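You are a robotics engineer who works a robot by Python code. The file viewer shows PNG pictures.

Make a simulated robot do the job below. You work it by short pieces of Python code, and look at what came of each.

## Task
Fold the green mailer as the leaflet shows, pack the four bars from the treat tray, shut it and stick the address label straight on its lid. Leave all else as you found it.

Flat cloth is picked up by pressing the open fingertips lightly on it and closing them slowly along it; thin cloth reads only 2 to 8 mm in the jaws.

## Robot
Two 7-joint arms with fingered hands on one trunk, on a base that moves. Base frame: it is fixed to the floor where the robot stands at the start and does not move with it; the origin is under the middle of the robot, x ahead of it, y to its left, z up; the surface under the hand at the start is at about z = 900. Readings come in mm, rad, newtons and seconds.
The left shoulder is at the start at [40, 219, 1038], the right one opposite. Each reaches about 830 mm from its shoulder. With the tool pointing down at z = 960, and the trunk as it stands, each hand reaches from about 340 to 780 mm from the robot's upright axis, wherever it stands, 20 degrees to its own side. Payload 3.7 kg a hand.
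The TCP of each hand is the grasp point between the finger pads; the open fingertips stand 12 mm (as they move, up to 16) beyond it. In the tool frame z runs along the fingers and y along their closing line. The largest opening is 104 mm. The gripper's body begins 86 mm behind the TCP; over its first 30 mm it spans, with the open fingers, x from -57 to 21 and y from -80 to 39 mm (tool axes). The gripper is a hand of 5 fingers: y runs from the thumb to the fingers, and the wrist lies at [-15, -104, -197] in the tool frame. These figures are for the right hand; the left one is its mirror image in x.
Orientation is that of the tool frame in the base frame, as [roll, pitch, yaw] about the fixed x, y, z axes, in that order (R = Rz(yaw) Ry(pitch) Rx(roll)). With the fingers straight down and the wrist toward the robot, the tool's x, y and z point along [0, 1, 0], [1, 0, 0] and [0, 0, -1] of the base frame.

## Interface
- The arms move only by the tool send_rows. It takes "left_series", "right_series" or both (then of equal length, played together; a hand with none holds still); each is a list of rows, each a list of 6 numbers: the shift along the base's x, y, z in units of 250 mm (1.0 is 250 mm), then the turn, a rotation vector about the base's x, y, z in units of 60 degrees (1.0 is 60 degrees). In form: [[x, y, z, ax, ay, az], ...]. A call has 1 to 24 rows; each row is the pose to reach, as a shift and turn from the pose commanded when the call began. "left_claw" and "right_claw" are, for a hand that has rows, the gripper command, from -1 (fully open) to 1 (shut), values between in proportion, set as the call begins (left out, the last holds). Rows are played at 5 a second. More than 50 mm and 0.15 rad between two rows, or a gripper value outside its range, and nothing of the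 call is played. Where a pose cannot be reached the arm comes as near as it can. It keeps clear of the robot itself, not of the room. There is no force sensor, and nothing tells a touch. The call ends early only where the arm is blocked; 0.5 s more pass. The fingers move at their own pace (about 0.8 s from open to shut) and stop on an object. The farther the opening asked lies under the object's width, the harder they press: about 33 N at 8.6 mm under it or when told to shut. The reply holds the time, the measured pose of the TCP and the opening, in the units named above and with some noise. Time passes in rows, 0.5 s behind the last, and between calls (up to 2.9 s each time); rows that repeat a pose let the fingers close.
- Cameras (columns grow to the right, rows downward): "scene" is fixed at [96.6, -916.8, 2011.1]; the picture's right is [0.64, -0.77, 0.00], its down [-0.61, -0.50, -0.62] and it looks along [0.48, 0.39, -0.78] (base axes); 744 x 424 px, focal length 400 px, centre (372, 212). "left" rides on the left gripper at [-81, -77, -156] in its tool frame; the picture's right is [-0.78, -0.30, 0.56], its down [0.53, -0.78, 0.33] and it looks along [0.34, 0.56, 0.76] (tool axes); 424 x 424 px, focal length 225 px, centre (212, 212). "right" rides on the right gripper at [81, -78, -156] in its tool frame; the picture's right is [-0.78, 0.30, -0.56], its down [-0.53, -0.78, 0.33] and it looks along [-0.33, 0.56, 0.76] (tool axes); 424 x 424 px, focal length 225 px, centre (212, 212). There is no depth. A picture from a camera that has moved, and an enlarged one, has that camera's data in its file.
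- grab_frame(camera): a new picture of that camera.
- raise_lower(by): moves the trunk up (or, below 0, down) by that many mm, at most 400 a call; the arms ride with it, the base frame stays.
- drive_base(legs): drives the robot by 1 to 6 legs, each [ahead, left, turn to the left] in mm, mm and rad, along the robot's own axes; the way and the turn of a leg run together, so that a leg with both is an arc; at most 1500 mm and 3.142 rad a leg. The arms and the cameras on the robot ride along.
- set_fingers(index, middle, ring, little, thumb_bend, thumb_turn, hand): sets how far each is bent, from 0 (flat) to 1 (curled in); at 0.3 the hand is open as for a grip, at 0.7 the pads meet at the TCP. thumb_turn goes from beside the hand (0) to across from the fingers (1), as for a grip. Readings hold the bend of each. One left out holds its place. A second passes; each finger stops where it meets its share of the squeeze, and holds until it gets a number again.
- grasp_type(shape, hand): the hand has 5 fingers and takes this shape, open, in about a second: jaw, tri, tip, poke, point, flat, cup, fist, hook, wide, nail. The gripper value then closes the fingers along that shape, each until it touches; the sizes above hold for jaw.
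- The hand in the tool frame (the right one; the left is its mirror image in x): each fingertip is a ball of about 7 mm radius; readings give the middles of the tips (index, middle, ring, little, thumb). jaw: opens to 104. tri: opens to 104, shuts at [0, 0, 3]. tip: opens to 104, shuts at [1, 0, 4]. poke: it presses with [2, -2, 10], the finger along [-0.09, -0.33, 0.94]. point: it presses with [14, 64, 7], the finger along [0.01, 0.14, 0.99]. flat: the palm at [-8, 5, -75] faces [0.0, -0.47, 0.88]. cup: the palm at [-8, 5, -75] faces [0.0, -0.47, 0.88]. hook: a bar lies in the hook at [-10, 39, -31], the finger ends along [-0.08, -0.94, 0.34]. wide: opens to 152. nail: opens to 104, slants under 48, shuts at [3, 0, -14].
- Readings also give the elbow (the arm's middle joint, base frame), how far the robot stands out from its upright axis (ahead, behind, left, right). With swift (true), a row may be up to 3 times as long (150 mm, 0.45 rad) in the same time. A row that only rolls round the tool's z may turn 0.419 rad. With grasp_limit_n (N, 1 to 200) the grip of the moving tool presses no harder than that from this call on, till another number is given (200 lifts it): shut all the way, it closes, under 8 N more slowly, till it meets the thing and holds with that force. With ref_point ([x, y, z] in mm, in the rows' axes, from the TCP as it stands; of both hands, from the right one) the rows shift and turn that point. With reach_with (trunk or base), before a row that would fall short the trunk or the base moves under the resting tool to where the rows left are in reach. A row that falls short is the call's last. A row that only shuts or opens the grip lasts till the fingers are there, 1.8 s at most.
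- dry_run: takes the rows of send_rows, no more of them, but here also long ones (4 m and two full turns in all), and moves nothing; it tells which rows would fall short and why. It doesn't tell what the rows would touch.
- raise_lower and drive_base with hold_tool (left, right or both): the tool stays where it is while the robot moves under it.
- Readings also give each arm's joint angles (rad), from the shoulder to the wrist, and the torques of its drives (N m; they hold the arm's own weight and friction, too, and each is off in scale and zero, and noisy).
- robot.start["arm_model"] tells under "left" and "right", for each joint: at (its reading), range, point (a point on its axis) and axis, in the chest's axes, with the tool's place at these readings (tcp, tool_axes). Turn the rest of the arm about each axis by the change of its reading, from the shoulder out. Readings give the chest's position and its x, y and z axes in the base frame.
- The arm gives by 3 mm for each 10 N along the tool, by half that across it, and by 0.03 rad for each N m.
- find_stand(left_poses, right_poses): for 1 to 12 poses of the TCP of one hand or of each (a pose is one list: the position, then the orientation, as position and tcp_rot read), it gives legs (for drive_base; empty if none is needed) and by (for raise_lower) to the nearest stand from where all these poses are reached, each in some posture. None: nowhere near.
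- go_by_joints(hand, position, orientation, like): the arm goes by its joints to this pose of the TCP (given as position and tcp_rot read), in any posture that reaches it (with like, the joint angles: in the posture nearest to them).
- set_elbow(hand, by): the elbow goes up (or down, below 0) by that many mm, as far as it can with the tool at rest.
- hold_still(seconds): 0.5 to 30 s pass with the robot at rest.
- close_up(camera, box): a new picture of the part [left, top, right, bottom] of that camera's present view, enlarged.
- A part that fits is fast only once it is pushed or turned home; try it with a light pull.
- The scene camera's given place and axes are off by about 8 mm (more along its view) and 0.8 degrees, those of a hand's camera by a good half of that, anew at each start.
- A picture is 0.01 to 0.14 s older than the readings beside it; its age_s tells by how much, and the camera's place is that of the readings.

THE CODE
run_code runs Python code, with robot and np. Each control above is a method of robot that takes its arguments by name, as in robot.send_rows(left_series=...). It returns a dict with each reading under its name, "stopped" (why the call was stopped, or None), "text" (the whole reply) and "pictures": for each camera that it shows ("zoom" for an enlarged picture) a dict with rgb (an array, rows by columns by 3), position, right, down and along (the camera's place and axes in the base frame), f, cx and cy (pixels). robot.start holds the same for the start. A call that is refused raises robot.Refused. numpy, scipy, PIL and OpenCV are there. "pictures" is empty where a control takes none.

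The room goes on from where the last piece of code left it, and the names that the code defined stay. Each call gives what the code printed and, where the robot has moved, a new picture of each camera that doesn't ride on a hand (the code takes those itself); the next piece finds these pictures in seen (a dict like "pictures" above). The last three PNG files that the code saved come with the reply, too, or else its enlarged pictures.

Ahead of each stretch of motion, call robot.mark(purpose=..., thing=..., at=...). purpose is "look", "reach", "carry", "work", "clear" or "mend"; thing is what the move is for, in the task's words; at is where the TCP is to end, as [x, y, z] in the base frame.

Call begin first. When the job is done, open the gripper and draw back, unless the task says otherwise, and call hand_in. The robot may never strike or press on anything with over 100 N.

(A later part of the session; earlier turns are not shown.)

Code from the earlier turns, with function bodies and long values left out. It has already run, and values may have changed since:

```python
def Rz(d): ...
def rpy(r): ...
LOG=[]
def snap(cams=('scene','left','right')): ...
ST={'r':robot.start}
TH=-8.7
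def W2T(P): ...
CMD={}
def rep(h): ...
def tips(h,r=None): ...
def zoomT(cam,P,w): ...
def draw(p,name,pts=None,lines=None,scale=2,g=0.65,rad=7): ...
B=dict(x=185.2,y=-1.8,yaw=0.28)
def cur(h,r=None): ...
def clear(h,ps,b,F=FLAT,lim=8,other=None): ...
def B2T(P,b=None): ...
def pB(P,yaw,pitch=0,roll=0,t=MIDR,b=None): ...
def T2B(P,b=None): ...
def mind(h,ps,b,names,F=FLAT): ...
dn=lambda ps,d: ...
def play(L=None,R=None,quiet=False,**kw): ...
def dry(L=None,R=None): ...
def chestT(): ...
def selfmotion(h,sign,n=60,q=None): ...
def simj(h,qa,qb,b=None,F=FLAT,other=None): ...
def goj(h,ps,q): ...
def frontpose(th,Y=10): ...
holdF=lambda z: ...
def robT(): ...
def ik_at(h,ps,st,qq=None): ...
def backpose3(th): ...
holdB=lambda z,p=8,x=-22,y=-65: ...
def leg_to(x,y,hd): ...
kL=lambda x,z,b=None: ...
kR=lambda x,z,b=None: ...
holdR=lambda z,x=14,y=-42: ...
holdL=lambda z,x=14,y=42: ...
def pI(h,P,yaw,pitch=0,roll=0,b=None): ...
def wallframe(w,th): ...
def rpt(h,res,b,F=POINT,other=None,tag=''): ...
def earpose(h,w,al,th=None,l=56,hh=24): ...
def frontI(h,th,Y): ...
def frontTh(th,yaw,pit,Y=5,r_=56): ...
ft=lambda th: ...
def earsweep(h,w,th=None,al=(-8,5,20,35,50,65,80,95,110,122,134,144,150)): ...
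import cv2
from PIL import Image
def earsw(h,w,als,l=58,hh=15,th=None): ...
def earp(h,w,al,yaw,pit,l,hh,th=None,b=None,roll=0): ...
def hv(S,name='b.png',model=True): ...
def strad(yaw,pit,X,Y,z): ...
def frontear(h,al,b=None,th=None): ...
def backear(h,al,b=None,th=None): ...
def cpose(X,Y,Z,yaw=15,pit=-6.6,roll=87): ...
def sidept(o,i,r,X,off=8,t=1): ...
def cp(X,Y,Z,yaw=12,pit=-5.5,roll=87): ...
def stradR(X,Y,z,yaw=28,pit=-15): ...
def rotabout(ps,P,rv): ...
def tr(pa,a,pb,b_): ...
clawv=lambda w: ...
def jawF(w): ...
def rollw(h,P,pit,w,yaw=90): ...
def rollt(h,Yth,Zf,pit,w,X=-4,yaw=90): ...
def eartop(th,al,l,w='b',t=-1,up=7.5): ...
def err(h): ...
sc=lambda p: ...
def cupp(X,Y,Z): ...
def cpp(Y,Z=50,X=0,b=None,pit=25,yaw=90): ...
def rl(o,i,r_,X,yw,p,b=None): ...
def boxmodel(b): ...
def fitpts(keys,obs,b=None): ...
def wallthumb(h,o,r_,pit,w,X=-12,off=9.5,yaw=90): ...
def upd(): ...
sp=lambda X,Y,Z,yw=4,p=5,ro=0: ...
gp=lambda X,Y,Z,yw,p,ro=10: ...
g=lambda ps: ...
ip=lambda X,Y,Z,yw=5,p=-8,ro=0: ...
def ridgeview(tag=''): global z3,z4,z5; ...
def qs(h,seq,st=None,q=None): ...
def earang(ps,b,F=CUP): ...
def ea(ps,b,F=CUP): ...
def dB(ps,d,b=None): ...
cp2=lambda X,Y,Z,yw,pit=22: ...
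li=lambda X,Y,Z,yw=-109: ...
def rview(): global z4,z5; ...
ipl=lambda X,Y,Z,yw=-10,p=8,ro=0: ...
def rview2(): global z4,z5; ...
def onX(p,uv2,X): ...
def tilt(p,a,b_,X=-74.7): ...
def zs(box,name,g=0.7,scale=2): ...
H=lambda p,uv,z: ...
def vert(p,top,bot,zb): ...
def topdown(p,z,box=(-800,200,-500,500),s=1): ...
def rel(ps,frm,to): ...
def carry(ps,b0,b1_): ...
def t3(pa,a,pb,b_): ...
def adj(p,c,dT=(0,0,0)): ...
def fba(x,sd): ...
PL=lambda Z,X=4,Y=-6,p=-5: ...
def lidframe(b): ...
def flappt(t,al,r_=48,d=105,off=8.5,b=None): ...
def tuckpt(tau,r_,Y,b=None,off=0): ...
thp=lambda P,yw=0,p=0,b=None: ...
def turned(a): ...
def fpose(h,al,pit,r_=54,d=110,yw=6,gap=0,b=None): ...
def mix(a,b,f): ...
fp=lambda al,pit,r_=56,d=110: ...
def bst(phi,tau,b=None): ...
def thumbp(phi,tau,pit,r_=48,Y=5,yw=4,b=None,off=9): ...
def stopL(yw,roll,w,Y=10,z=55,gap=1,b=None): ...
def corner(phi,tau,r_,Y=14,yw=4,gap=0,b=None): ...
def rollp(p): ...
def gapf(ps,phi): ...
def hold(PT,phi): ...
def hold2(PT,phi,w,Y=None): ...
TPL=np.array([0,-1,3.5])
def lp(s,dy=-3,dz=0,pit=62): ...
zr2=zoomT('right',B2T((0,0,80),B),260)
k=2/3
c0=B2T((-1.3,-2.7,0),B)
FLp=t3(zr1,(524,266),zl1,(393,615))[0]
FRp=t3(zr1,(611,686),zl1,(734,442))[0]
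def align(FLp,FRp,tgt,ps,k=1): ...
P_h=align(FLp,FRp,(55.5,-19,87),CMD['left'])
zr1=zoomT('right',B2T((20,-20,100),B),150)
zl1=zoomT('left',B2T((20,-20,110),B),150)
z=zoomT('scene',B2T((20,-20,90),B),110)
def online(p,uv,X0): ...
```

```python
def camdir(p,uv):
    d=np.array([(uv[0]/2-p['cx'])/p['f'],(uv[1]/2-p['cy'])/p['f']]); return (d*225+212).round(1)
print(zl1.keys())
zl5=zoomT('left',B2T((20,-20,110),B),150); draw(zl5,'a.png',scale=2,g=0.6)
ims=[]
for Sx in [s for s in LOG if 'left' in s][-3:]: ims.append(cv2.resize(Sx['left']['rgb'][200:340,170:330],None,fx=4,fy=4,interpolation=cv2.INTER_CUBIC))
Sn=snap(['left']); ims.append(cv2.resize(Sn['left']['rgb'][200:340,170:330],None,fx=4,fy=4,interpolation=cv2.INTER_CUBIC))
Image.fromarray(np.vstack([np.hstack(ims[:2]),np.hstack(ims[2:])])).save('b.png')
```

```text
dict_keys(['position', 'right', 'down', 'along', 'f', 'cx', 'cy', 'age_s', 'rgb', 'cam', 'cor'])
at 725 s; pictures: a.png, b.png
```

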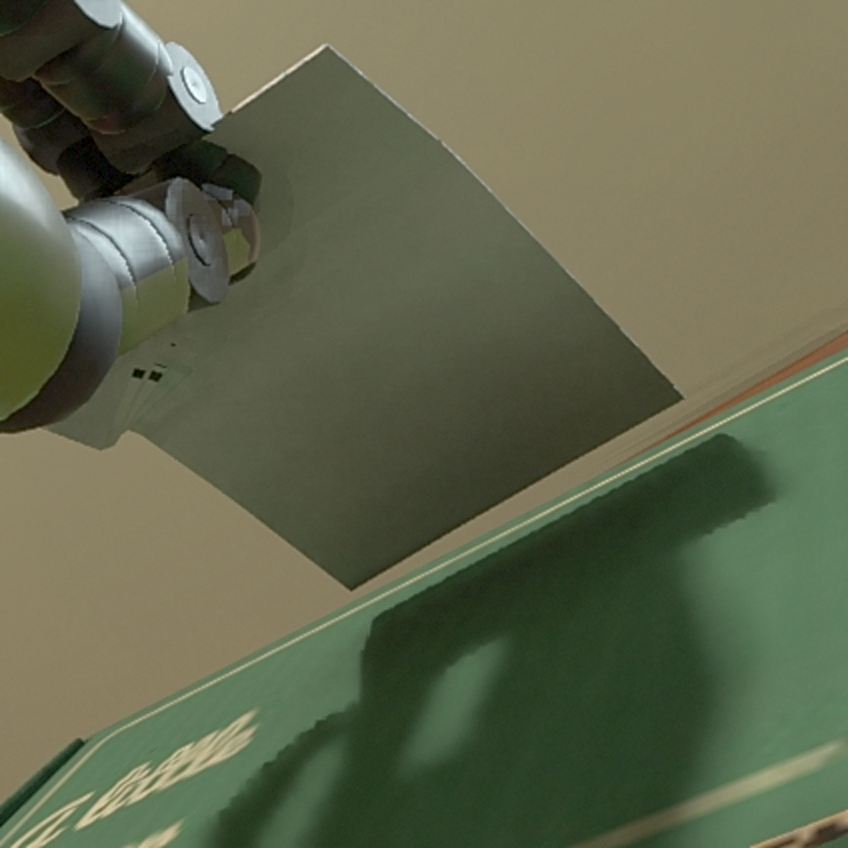

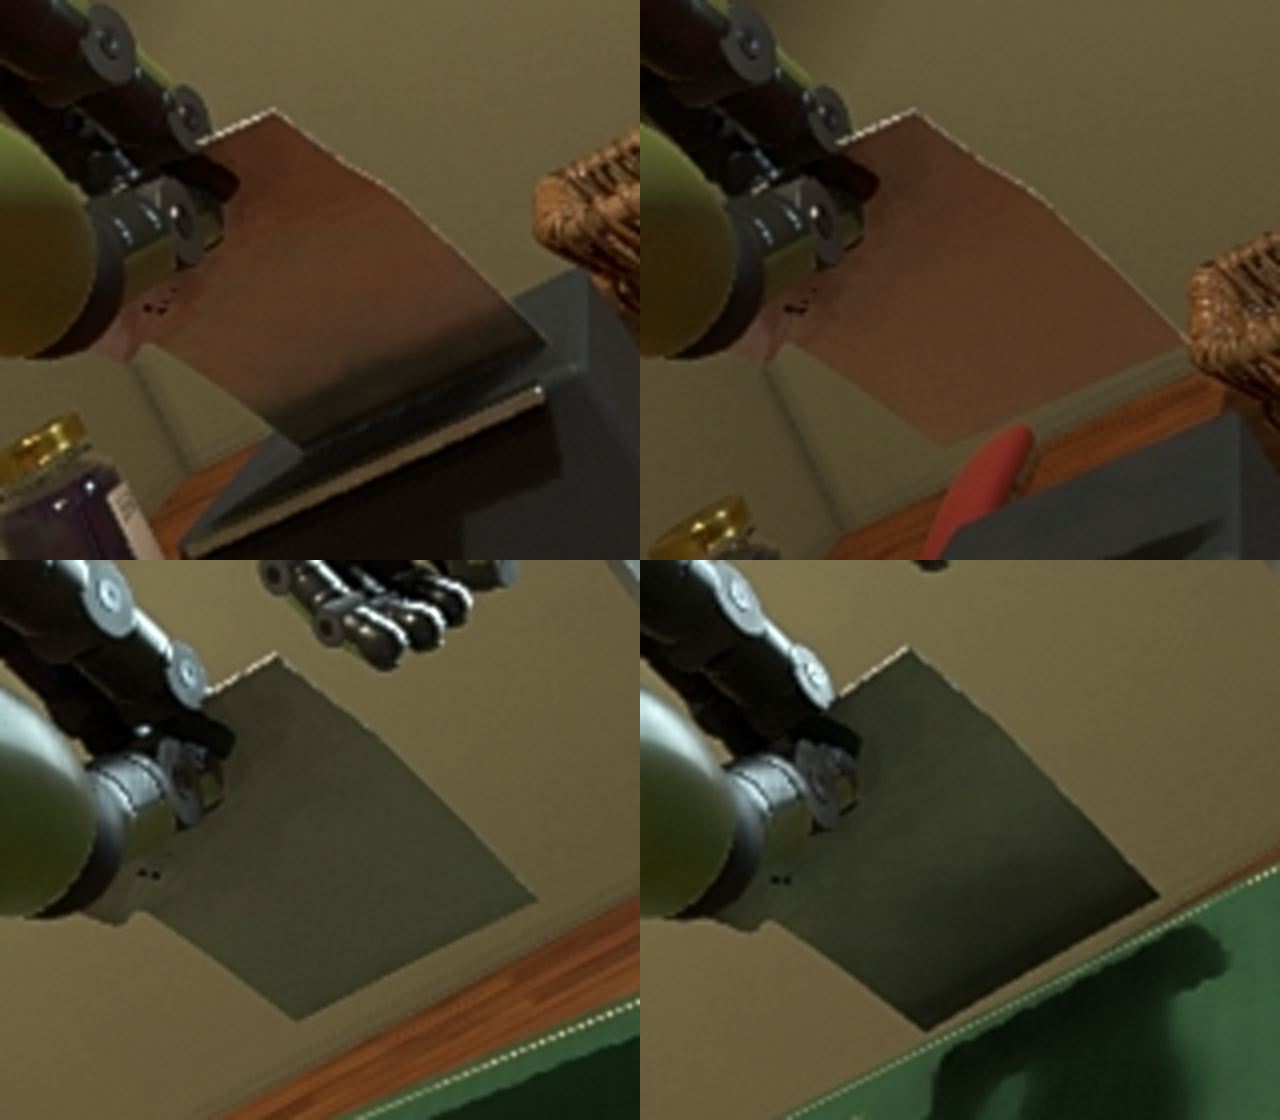

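```python
FLp=B2T((51.6,21.8,87.7),B); FRp=B2T((56.7,-53.2,89.7),B)
P_h=align(FLp,FRp,(55.5,-19,86),CMD['left'])
robot.mark(purpose='carry',thing='address label',at=P_h[0].round().tolist())
play([mix(CMD['left'],P_h,f) for f in (.5,1)])
zr1=zoomT('right',B2T((20,-20,100),B),150); draw(zr1,'a.png',scale=2,g=0.7)
zl1=zoomT('left',B2T((20,-20,110),B),150); draw(zl1,'b.png',scale=2,g=0.6)
z=zoomT('scene',B2T((20,-20,90),B),110); draw(z,'c.png',g=0.6);
```

```text
edge mid [ 54.1 -15.7  88.7] yaw 3.89 roll -1.53 len 75.2
left t 725.9 T [102.9 115.4 150.4] err [ 0.5  1.  -0.1] rot [-0.1  0.2  0.4] w 0.0 tq [14.05, 1.17, 6.47, 2.63, -0.85, 0.36, 0.06]
   q [1.155, 0.541, -1.623, 1.874, 2.325, 1.285, -1.375]
at 726 s; pictures: scene, a.png, b.png, c.png
```

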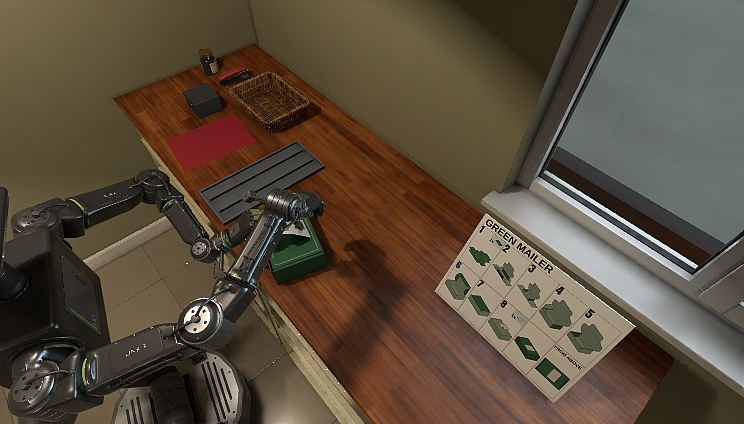

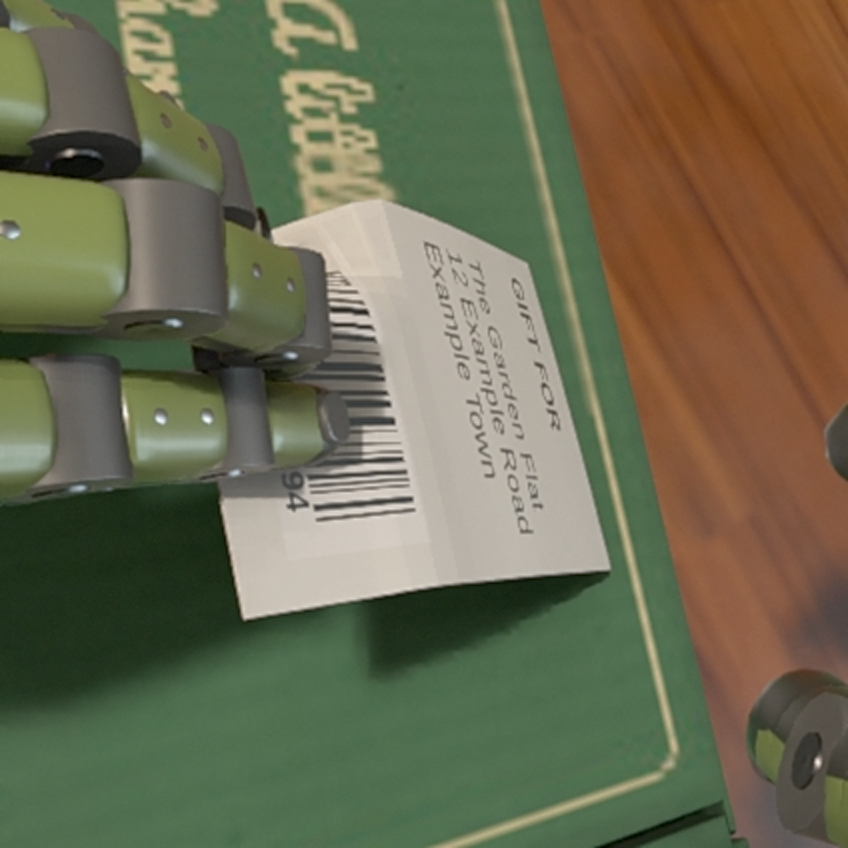

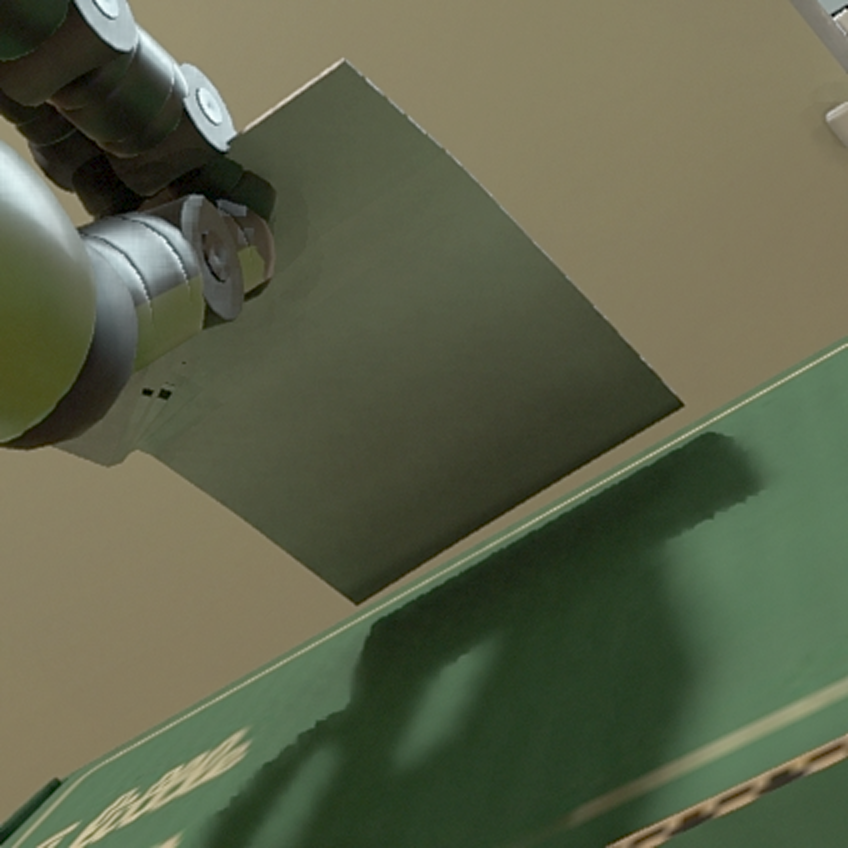

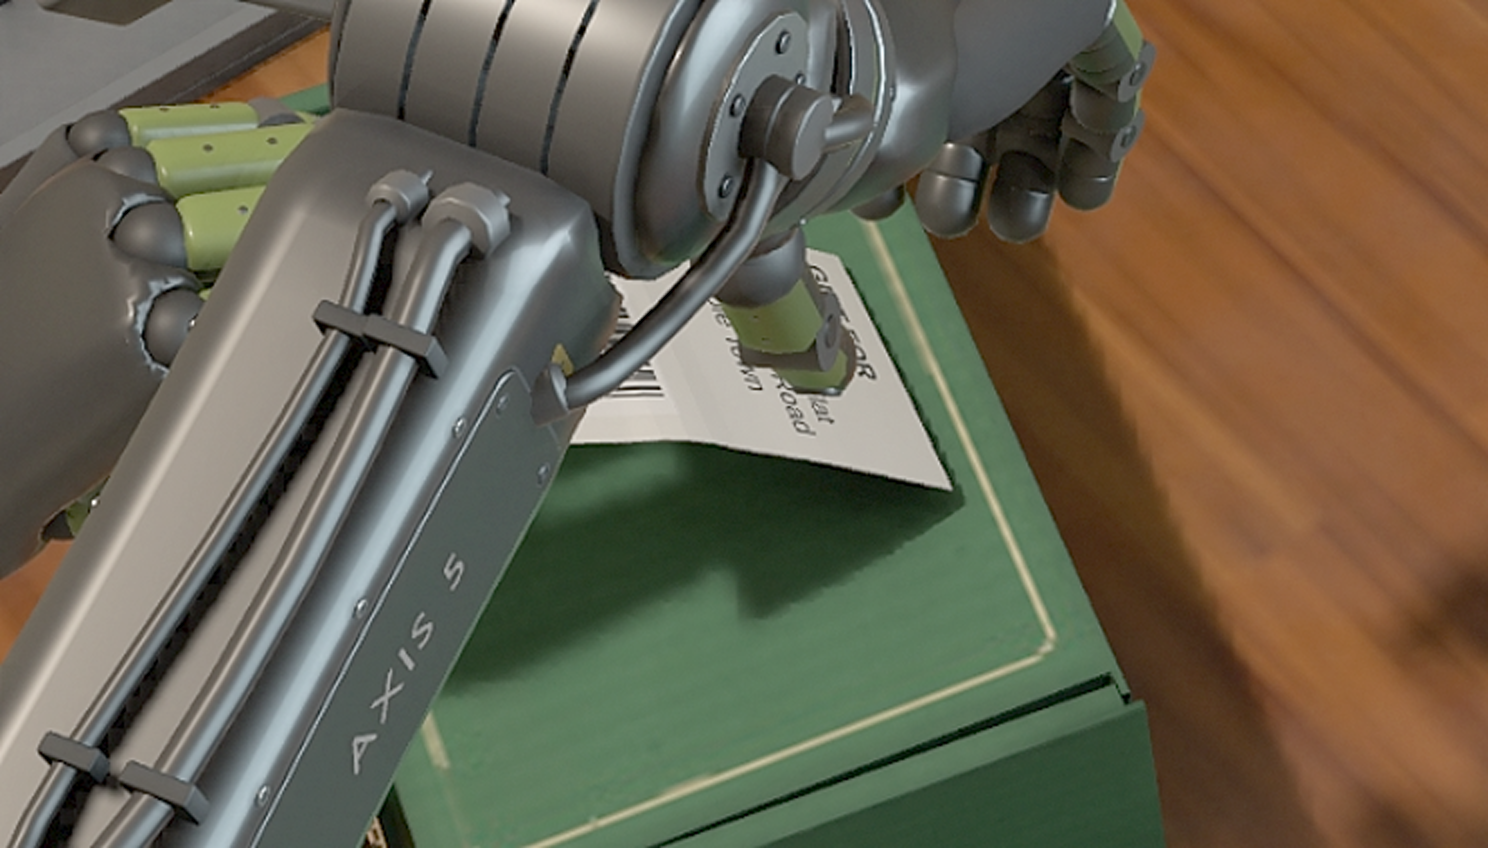

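```python
PP={}
for nm,a,b_ in [('FL',(527,263),(357,604)),('FR',(610,572),(684,405)),('NR',(243,621),(345,59))]:
    X,e=t3(zr1,a,zl1,b_); PP[nm]=X; print(nm,T2B(X,B).round(1),e)
for nm,a,b_ in [('FL',(527,263),(836,254)),('FR',(610,572),(953,490))]:
    X,e=t3(zr1,a,z,b_); print('scene+right',nm,T2B(X,B).round(1),e)
tl=T2B(tips('left'),B); print(tl.round(1))
_=align(PP['FL'],PP['FR'],(55.5,-19,86),CMD['left'])
c=CMD['left']; pin=T2B(W2T(c[0]+c[1]@TPL),B); print(pin)
FS=(tips('left')-cur('left')[0])@(Rz(TH).T@rpy(ST['r']['left_tcp_rot']))*[-1,1,1]; print(FS.round(1))
for h_,dp in [(45,0),(36,0),(30,0),(36,-6),(30,-6),(26,-10)]:
    ps=rotabout(c,B2T(pin,B),Rz(B['yaw'])@[0,-dp,0]); ps=dB(ps,np.array([55.5-np.sqrt(100**2-h_**2),pin[1],80.5+h_])-pin)
    print(h_,dp,clear('left',ps,B,jawF(0),lim=25),clear('left',ps,B,jawF(24),lim=10))
```

```text
FL [55.7 20.7 85.9] [1.7, 1.7]
FR [ 58.1 -54.8  88. ] [2.6, 2.6]
NR [-30.  -55.9 157.2] [2.4, 2.4]
scene+right FL [54.5 17.7 90.5] [0.3, 0.3]
scene+right FR [ 57.4 -57.5  90.7] [0.3, 0.3]
[[-16.6 -25.5 152.6]
 [-17.4 -11.4 155.5]
 [-21.4   6.8 152.3]
 [-30.9  22.5 157.9]
 [-20.9 -21.7 146.9]]
edge mid [ 56.9 -17.   86.9] yaw 1.81 roll -1.54 len 75.6
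[-18.74 -21.37 148.49]
[[  4.9   4.    4.2]
 [ -9.3   5.5   2. ]
 [-27.   -0.1  -1.4]
 [-42.5   1.1 -12.7]
 [  1.7  -3.    1.8]]
45 0 {'f': ('thumb', 13.0), 'lid': ('thumb', 18.4), 't': ('thumb', 18.4)} {'f': ('thumb', 5.6)}
36 0 {'f': ('thumb', 5.1), 'lid': ('thumb', 12.1), 't': ('thumb', 12.1)} {'f': ('thumb', -1.1), 'lid': ('thumb', 4.5), 't': ('thumb', 4.5)}
30 0 {'f': ('thumb', 0.9), 'lid': ('thumb', 7.0), 't': ('thumb', 7.0)} {'f': ('thumb', -5.5), 'lid': ('thumb', -0.9), 't': ('thumb', -0.9)}
36 -6 {'f': ('thumb', 11.1), 'lid': ('thumb', 16.9), 't': ('thumb', 16.9)} {'f': ('thumb', 4.8), 'lid': ('thumb', 9.1), 't': ('thumb', 9.1)}
30 -6 {'f': ('thumb', 6.5), 'lid': ('thumb', 11.6), 't': ('thumb', 11.6)} {'f': ('thumb', -1.0), 'lid': ('thumb', 3.6), 't': ('thumb', 3.6)}
26 -10 {'f': ('thumb', 6.5), 'lid': ('thumb', 10.6), 't': ('thumb', 10.6)} {'f': ('thumb', -1.1), 'lid': ('thumb', 2.3), 't': ('thumb', 2.3)}
at 726 s; pictures: none, as the robot has not moved
```

```python
m=T2B((PP['FL']+PP['FR'])/2,B)
c1=rotabout(c,B2T(m,B),Rz(B['yaw'])@[0.7,0,-1.9]); c1=dB(c1,(-1.2,-1.7,-1)); pin1=T2B(W2T(c1[0]+c1[1]@TPL),B); print(pin1)
def lay(h_,dist,dp):
    ps=rotabout(c1,B2T(pin1,B),Rz(B['yaw'])@[0,-dp,0]); return dB(ps,np.array([55.7-dist,pin1[1],80.7+h_])-pin1)
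L=[c1,lay(61,75.8,0),lay(53,81.3,0),lay(45,85.5,-1.5),lay(37,88.3,-4)]
robot.mark(purpose='carry',thing='address label (lay it on the lid)',at=L[-1][0].round().tolist())
play(L)
zr1=zoomT('right',B2T((10,-20,90),B),150); draw(zr1,'a.png',scale=2,g=0.7)
zl1=zoomT('left',B2T((10,-20,95),B),150); draw(zl1,'b.png',scale=2,g=0.6)
z=zoomT('scene',B2T((20,-20,90),B),110); draw(z,'c.png',g=0.6);
```

```text
[-20.06 -21.31 147.45]
left t 727.3 T [ 90.4 119.1 121.4] err [1.1 0.6 1.5] rot [ 0.2 -0.2  0.3] w 0.0 tq [12.76, 1.29, 5.55, 3.08, -0.97, 0.27, 0.14]
   q [1.134, 0.574, -1.662, 1.908, 2.339, 1.262, -1.363]
at 727 s; pictures: scene, a.png, b.png, c.png
```

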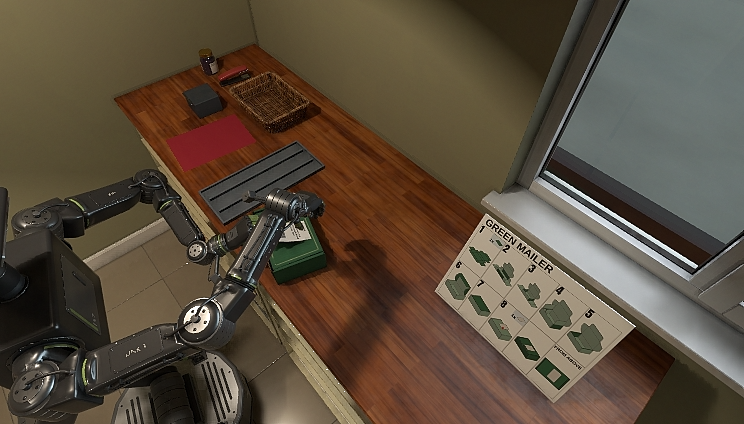

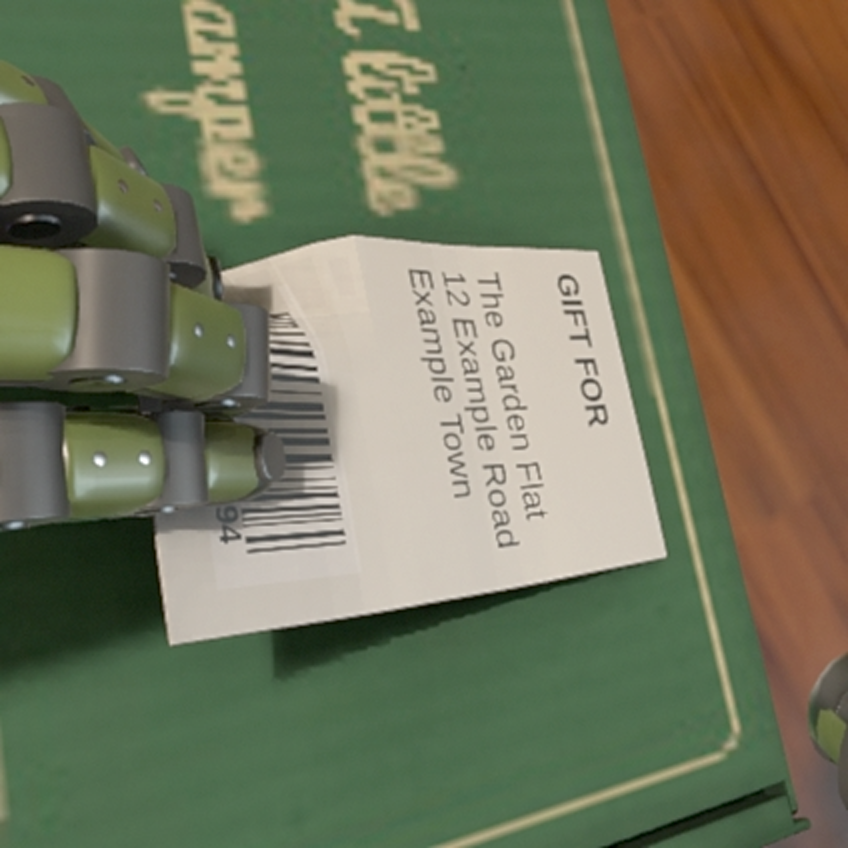

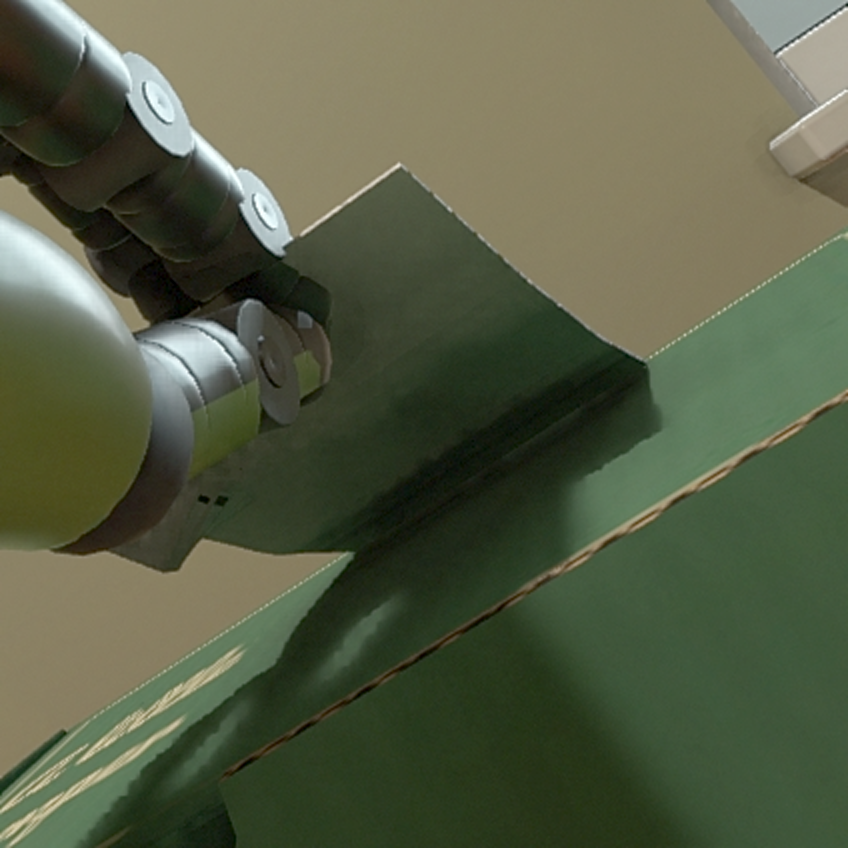

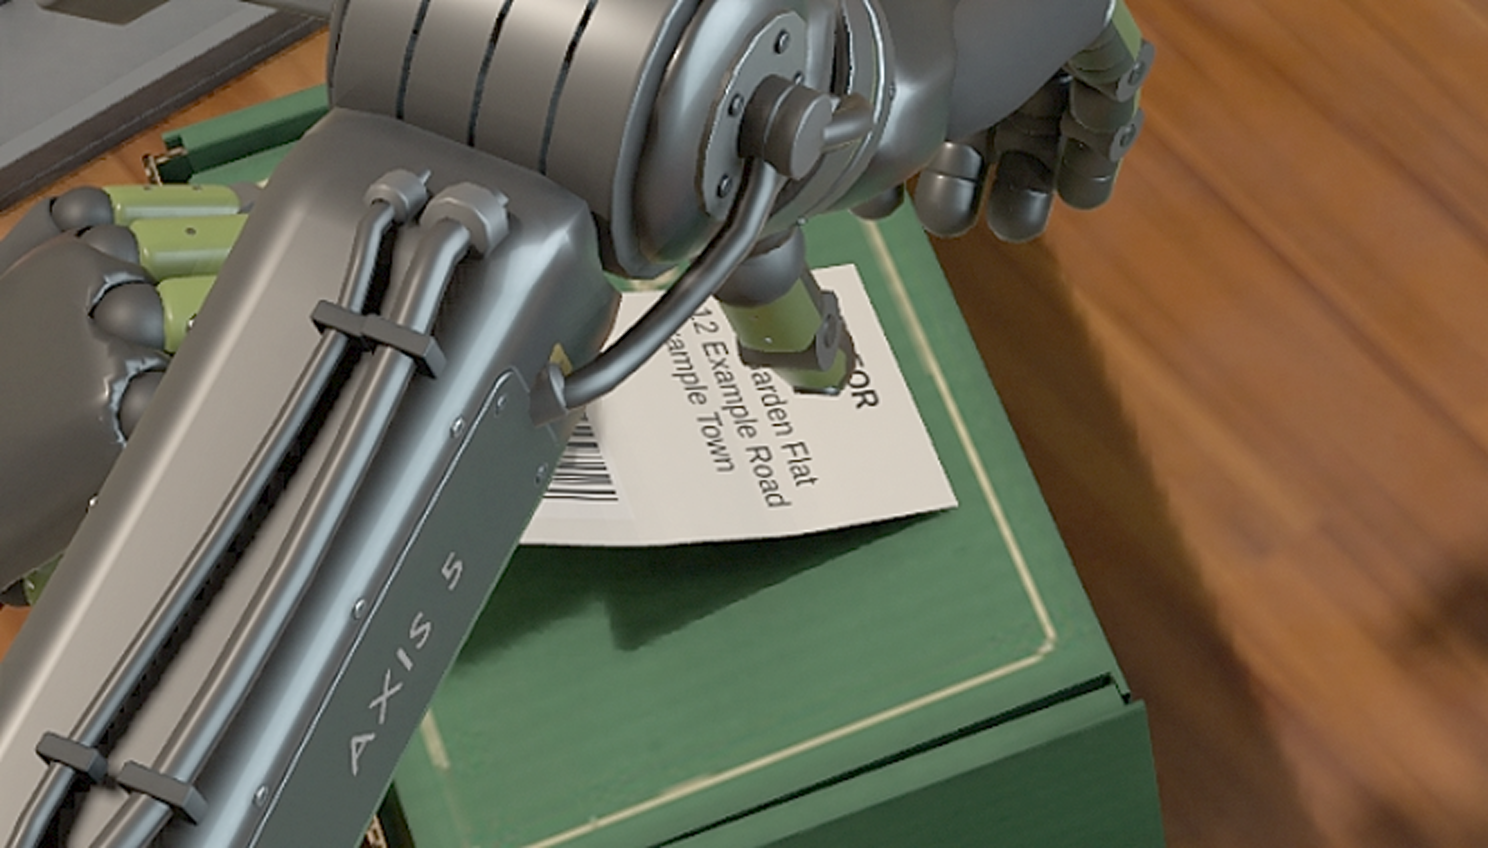

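```python
def ang(a,b_): d=a-b_; return round(float(np.degrees(np.arctan2(-d[0],d[1]))),2)
for p,lab,bor in [(zr1,[(598,251),(667,556)],[(569,0),(736,730)]),(z,[(856,264),(959,506)],[(872,228),(1048,630)])]:
    a=[T2B(H(p,uv,81),B) for uv in lab]; b_=[T2B(H(p,uv,81),B) for uv in bor]
    print(np.round(a,1).tolist(),ang(*a),np.round(b_,1).tolist(),ang(*b_))
print(T2B(t3(zr1,(170,645),zl1,(401,164))[0],B).round(1))
FP=jawF(40)
def rp(X,Y,zt,yw=86,pit=0,roll=0):
    "index tip (ball centre) over X,Y"
    return pB((X,Y,zt),yw,pit,roll,FP[0])
for yw in (70,86):
    ps=rp(33,4,88,yw); print(yw,T2B(W2T(FP@ps[1].T+ps[0]),B).round().tolist(),clear('right',ps,B,FP,lim=3,other=(CMD['left'],jawF(0))),qs('right',[ps]))
```

```text
[[60.3, 18.8, 81.0], [60.3, -57.4, 81.0]] -0.04 [[67.8, 88.2, 81.0], [67.3, -99.6, 81.0]] -0.17
[[59.3, 20.6, 81.0], [58.7, -55.3, 81.0]] -0.46 [[66.2, 29.3, 81.0], [65.9, -95.5, 81.0]] -0.17
[-44.  -54.7 126. ]
70 [[33.0, 4.0, 88.0], [49.0, -1.0, 87.0], [65.0, -6.0, 91.0], [79.0, -11.0, 106.0], [20.0, -49.0, 90.0]] {'lid': ('middle', 0.3)} [([1.54, 0.07, -1.4, 0.69, 1.76, -1.1, -0.6], np.float64(0.3))]
86 [[33.0, 4.0, 88.0], [50.0, 3.0, 87.0], [66.0, 3.0, 91.0], [81.0, 2.0, 106.0], [35.0, -51.0, 90.0]] {'lid': ('middle', 0.3)} [([1.59, -0.23, -1.28, 0.03, 1.89, -1.34, -1.23], np.float64(9.3))]
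at 727 s; pictures: none, as the robot has not moved
```

```python
F30=jawF(30)
def rp(X,Y,zt,yw=70,pit=-5,roll=0,F=F30): return pB((X,Y,zt),yw,pit,roll,F[0])
PR=rp(35,-13,89)
print(T2B(W2T(F30@PR[1].T+PR[0]),B).round().tolist(),clear('right',PR,B,F30,lim=3,other=(CMD['left'],jawF(0))))
c=CMD['right']; A=rp(40,-20,128)
R=[mix(c,A,f) for f in (.33,.66,1)]+[rp(36,-14,104),rp(35,-13,93),rp(35,-13,88),rp(35,-13,84.5)]
for ps in R: print(clear('right',ps,B,F30,lim=-30,other=(CMD['left'],jawF(0))),end=' ')
L=[dB(CMD['left'],(-1.5,0,-1))]
if dry(L,R):
    robot.mark(purpose='work',thing='address label (press its far end on)',at=R[-1][0].round().tolist())
    play(L,R)
    print(T2B(tips('right'),B).round(1))
    zr1=zoomT('right',B2T((10,-20,90),B),230); draw(zr1,'a.png',scale=2,g=0.7)
    zl1=zoomT('left',B2T((10,-20,95),B),150); draw(zl1,'b.png',scale=2,g=0.6)
    z=zoomT('scene',B2T((20,-20,90),B),110); draw(z,'c.png',g=0.6)
```

```text
[[35.0, -13.0, 89.0], [51.0, -19.0, 88.0], [67.0, -23.0, 92.0], [81.0, -26.0, 107.0], [25.0, -56.0, 95.0]] {'lid': ('middle', 1.4)}
{} {} {} {} {} {} {} every row is in reach
left t 729.2 T [ 88.9 120.6 119.5] err [1.  1.7 0.6] rot [ 0.1 -0.2  0.2] w 0.0 tq [13.3, 0.61, 6.26, 3.17, -0.94, 0.23, 0.12]
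   q [1.131, 0.574, -1.663, 1.911, 2.335, 1.265, -1.363]
right t 729.2 T [152.9  85.9  93.7] err [1.6 0.5 0.9] rot [ 0.1 -0.1 -0.3] w 29.8 tq [18.33, -0.31, 3.96, 1.17, 0.19, 0.54, -0.01]
   q [1.557, -0.005, -1.368, 0.539, 1.714, -1.201, -0.644]
[[ 35.9 -12.7  87.9]
 [ 52.  -16.1  87.9]
 [ 67.3 -23.6  91.8]
 [ 83.2 -24.3 103. ]
 [ 25.8 -56.7  92.1]]
at 729 s; pictures: scene, a.png, b.png, c.png
```

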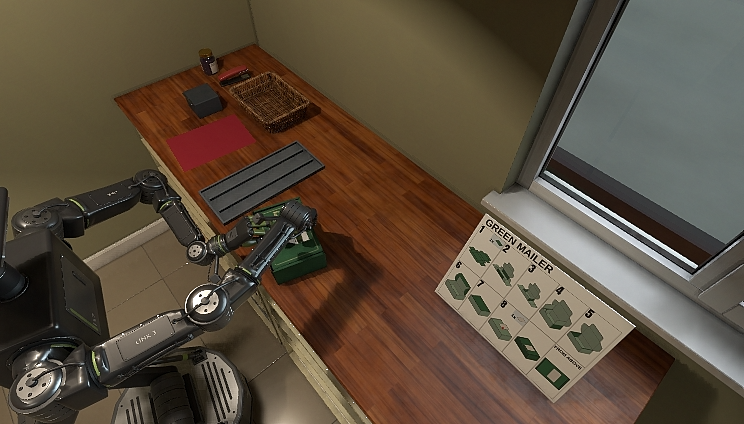

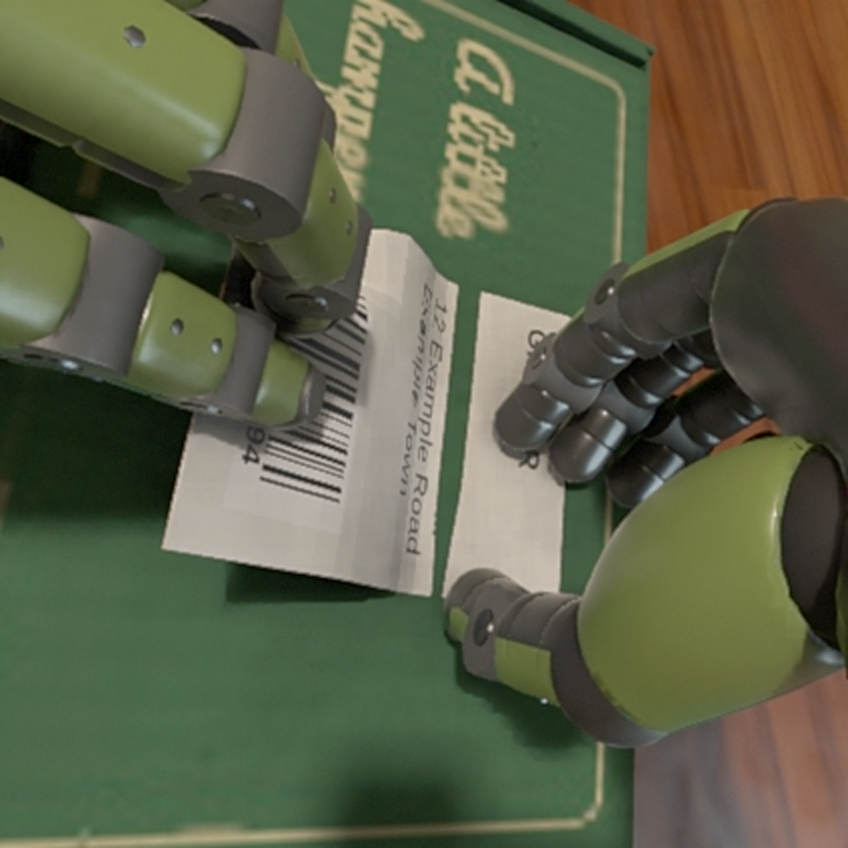

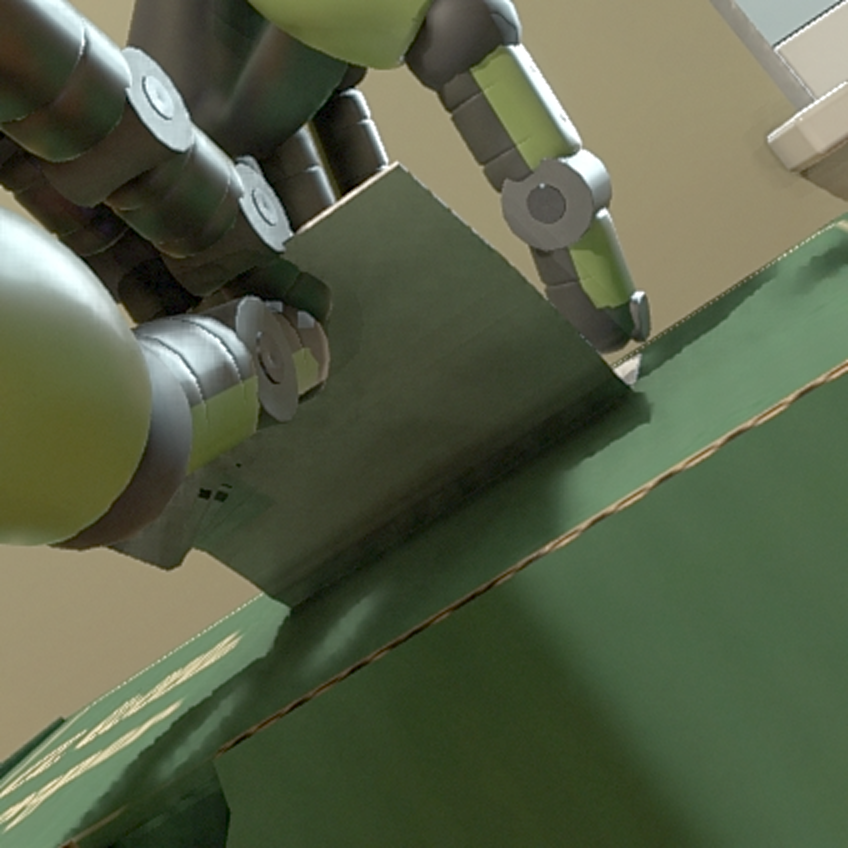

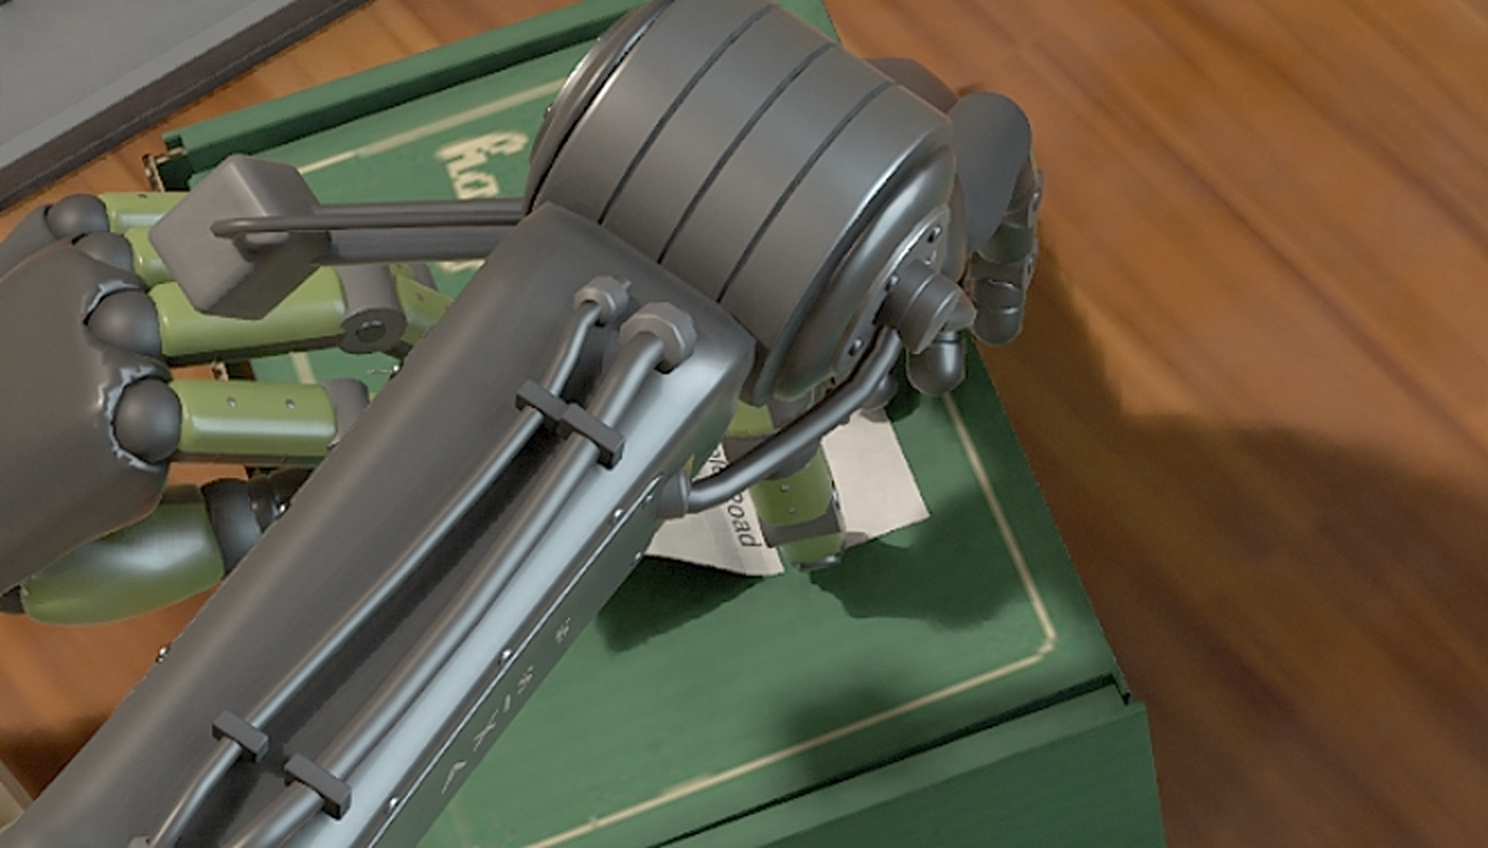

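```python
for p,lab,bor in [(zr1,[(564,490),(560,594)],[(621,110),(598,800)]),(z,[(891,422),(930,516)],[(948,398),(1048,630)])]:
    a=[T2B(H(p,uv,81),B) for uv in lab]; b_=[T2B(H(p,uv,81),B) for uv in bor]
    print(np.round(a,1).tolist(),ang(*a),np.round(b_,1).tolist(),ang(*b_))
print([T2B(H(zr1,uv,81),B).round(1) for uv in [(481,292),(570,316),(458,285),(432,596),(443,598)]],[T2B(H(zr1,uv,81),B).round(1) for uv in [(440,4),(610,82),(10,843),(580,823)]])
zr2=zoomT('right',B2T((25,-20,81),B),110); draw(zr2,'a.png',scale=2,g=0.7);
```

```text
[[54.6, -27.0, 81.0], [55.0, -52.4, 81.0]] 0.99 [[68.4, 94.4, 81.0], [68.7, -97.5, 81.0]] 0.08
[[52.1, -26.5, 81.0], [51.8, -55.2, 81.0]] -0.71 [[66.4, -25.3, 81.0], [65.9, -95.5, 81.0]] -0.44
[array([25.6, 19.8, 81. ]), array([53.5, 20.7, 81. ]), array([19. , 19.8, 81. ]), array([ 20.6, -55.8,  81. ]), array([ 23.4, -56. ,  81. ])] [array([  4.4, 101.2,  81. ]), array([ 63.8, 102.8,  81. ]), array([ -50.5, -100.6,   81. ]), array([  63.8, -102. ,   81. ])]
at 729 s; pictures: a.png
```

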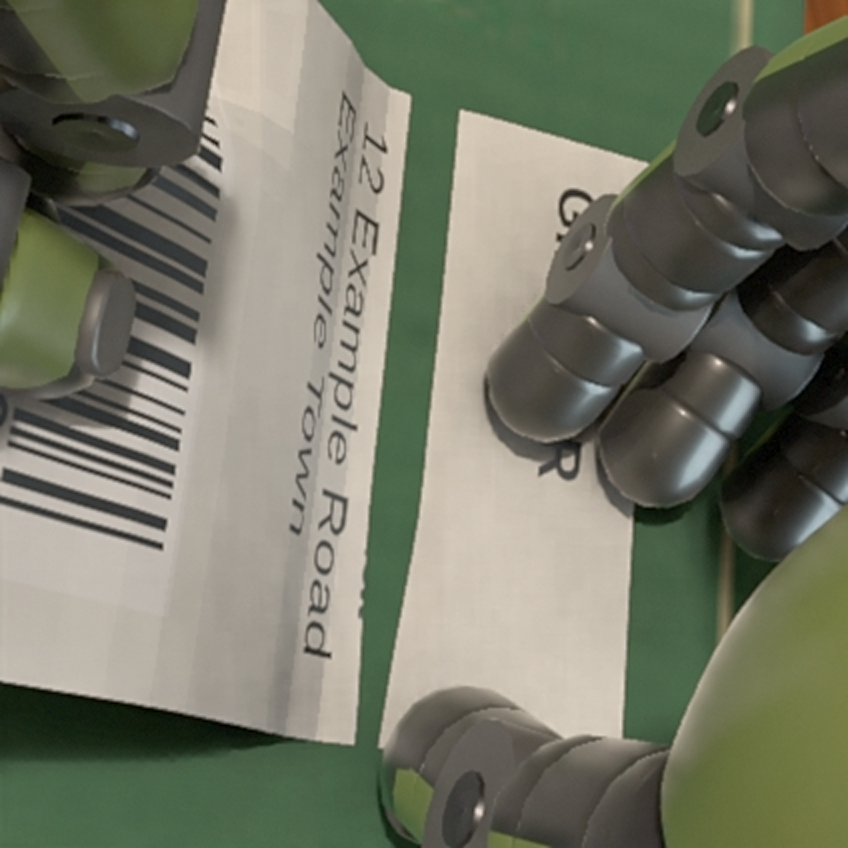

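```python
play(None,[dB(CMD['right'],(0,0,-4))],quiet=True)
c=CMD['left']
L=[dB(c,(0,0,2)),dB(c,(-6,0,4)),dB(c,(-24,0,4)),dB(c,(-48,0,6)),dB(c,(-70,6,18))]
for ps in L: print(clear('left',ps,B,jawF(28),lim=8))
robot.mark(purpose='clear',thing='address label (left hand lets go)',at=L[-1][0].round().tolist())
play(L,None,left_claw=clawv(28)); rep('right')
zr1=zoomT('right',B2T((0,-20,85),B),230); draw(zr1,'a.png',scale=2,g=0.7)
zl1=zoomT('left',B2T((-10,-20,90),B),150); draw(zl1,'b.png',scale=2,g=0.6)
z=zoomT('scene',B2T((0,-20,90),B),130); draw(z,'c.png',g=0.6);
```

```text
{'f': ('thumb', 3.1), 'lid': ('thumb', 7.8), 't': ('thumb', 7.8)}
{'f': ('thumb', 6.3)}
{}
{}
{}
left t 731.9 T [ 24.2 146.1 136.8] err [ 1.5  1.  -0.1] rot [ 0.  -0.1  0.2] w 29.5 tq [11.17, 0.73, 5.88, 2.93, -0.97, 0.13, 0.15]
   q [1.089, 0.66, -1.684, 2.176, 2.309, 1.405, -1.485]
right t 731.9 T [152.5  87.2  92.9] err [1.3 1.8 4.1] rot [ 0.4 -0.3  0.3] w 31.0 tq [15.42, 0.29, 1.73, -0.29, -0.51, 0.26, -0.11]
at 732 s; pictures: scene, a.png, b.png, c.png
```

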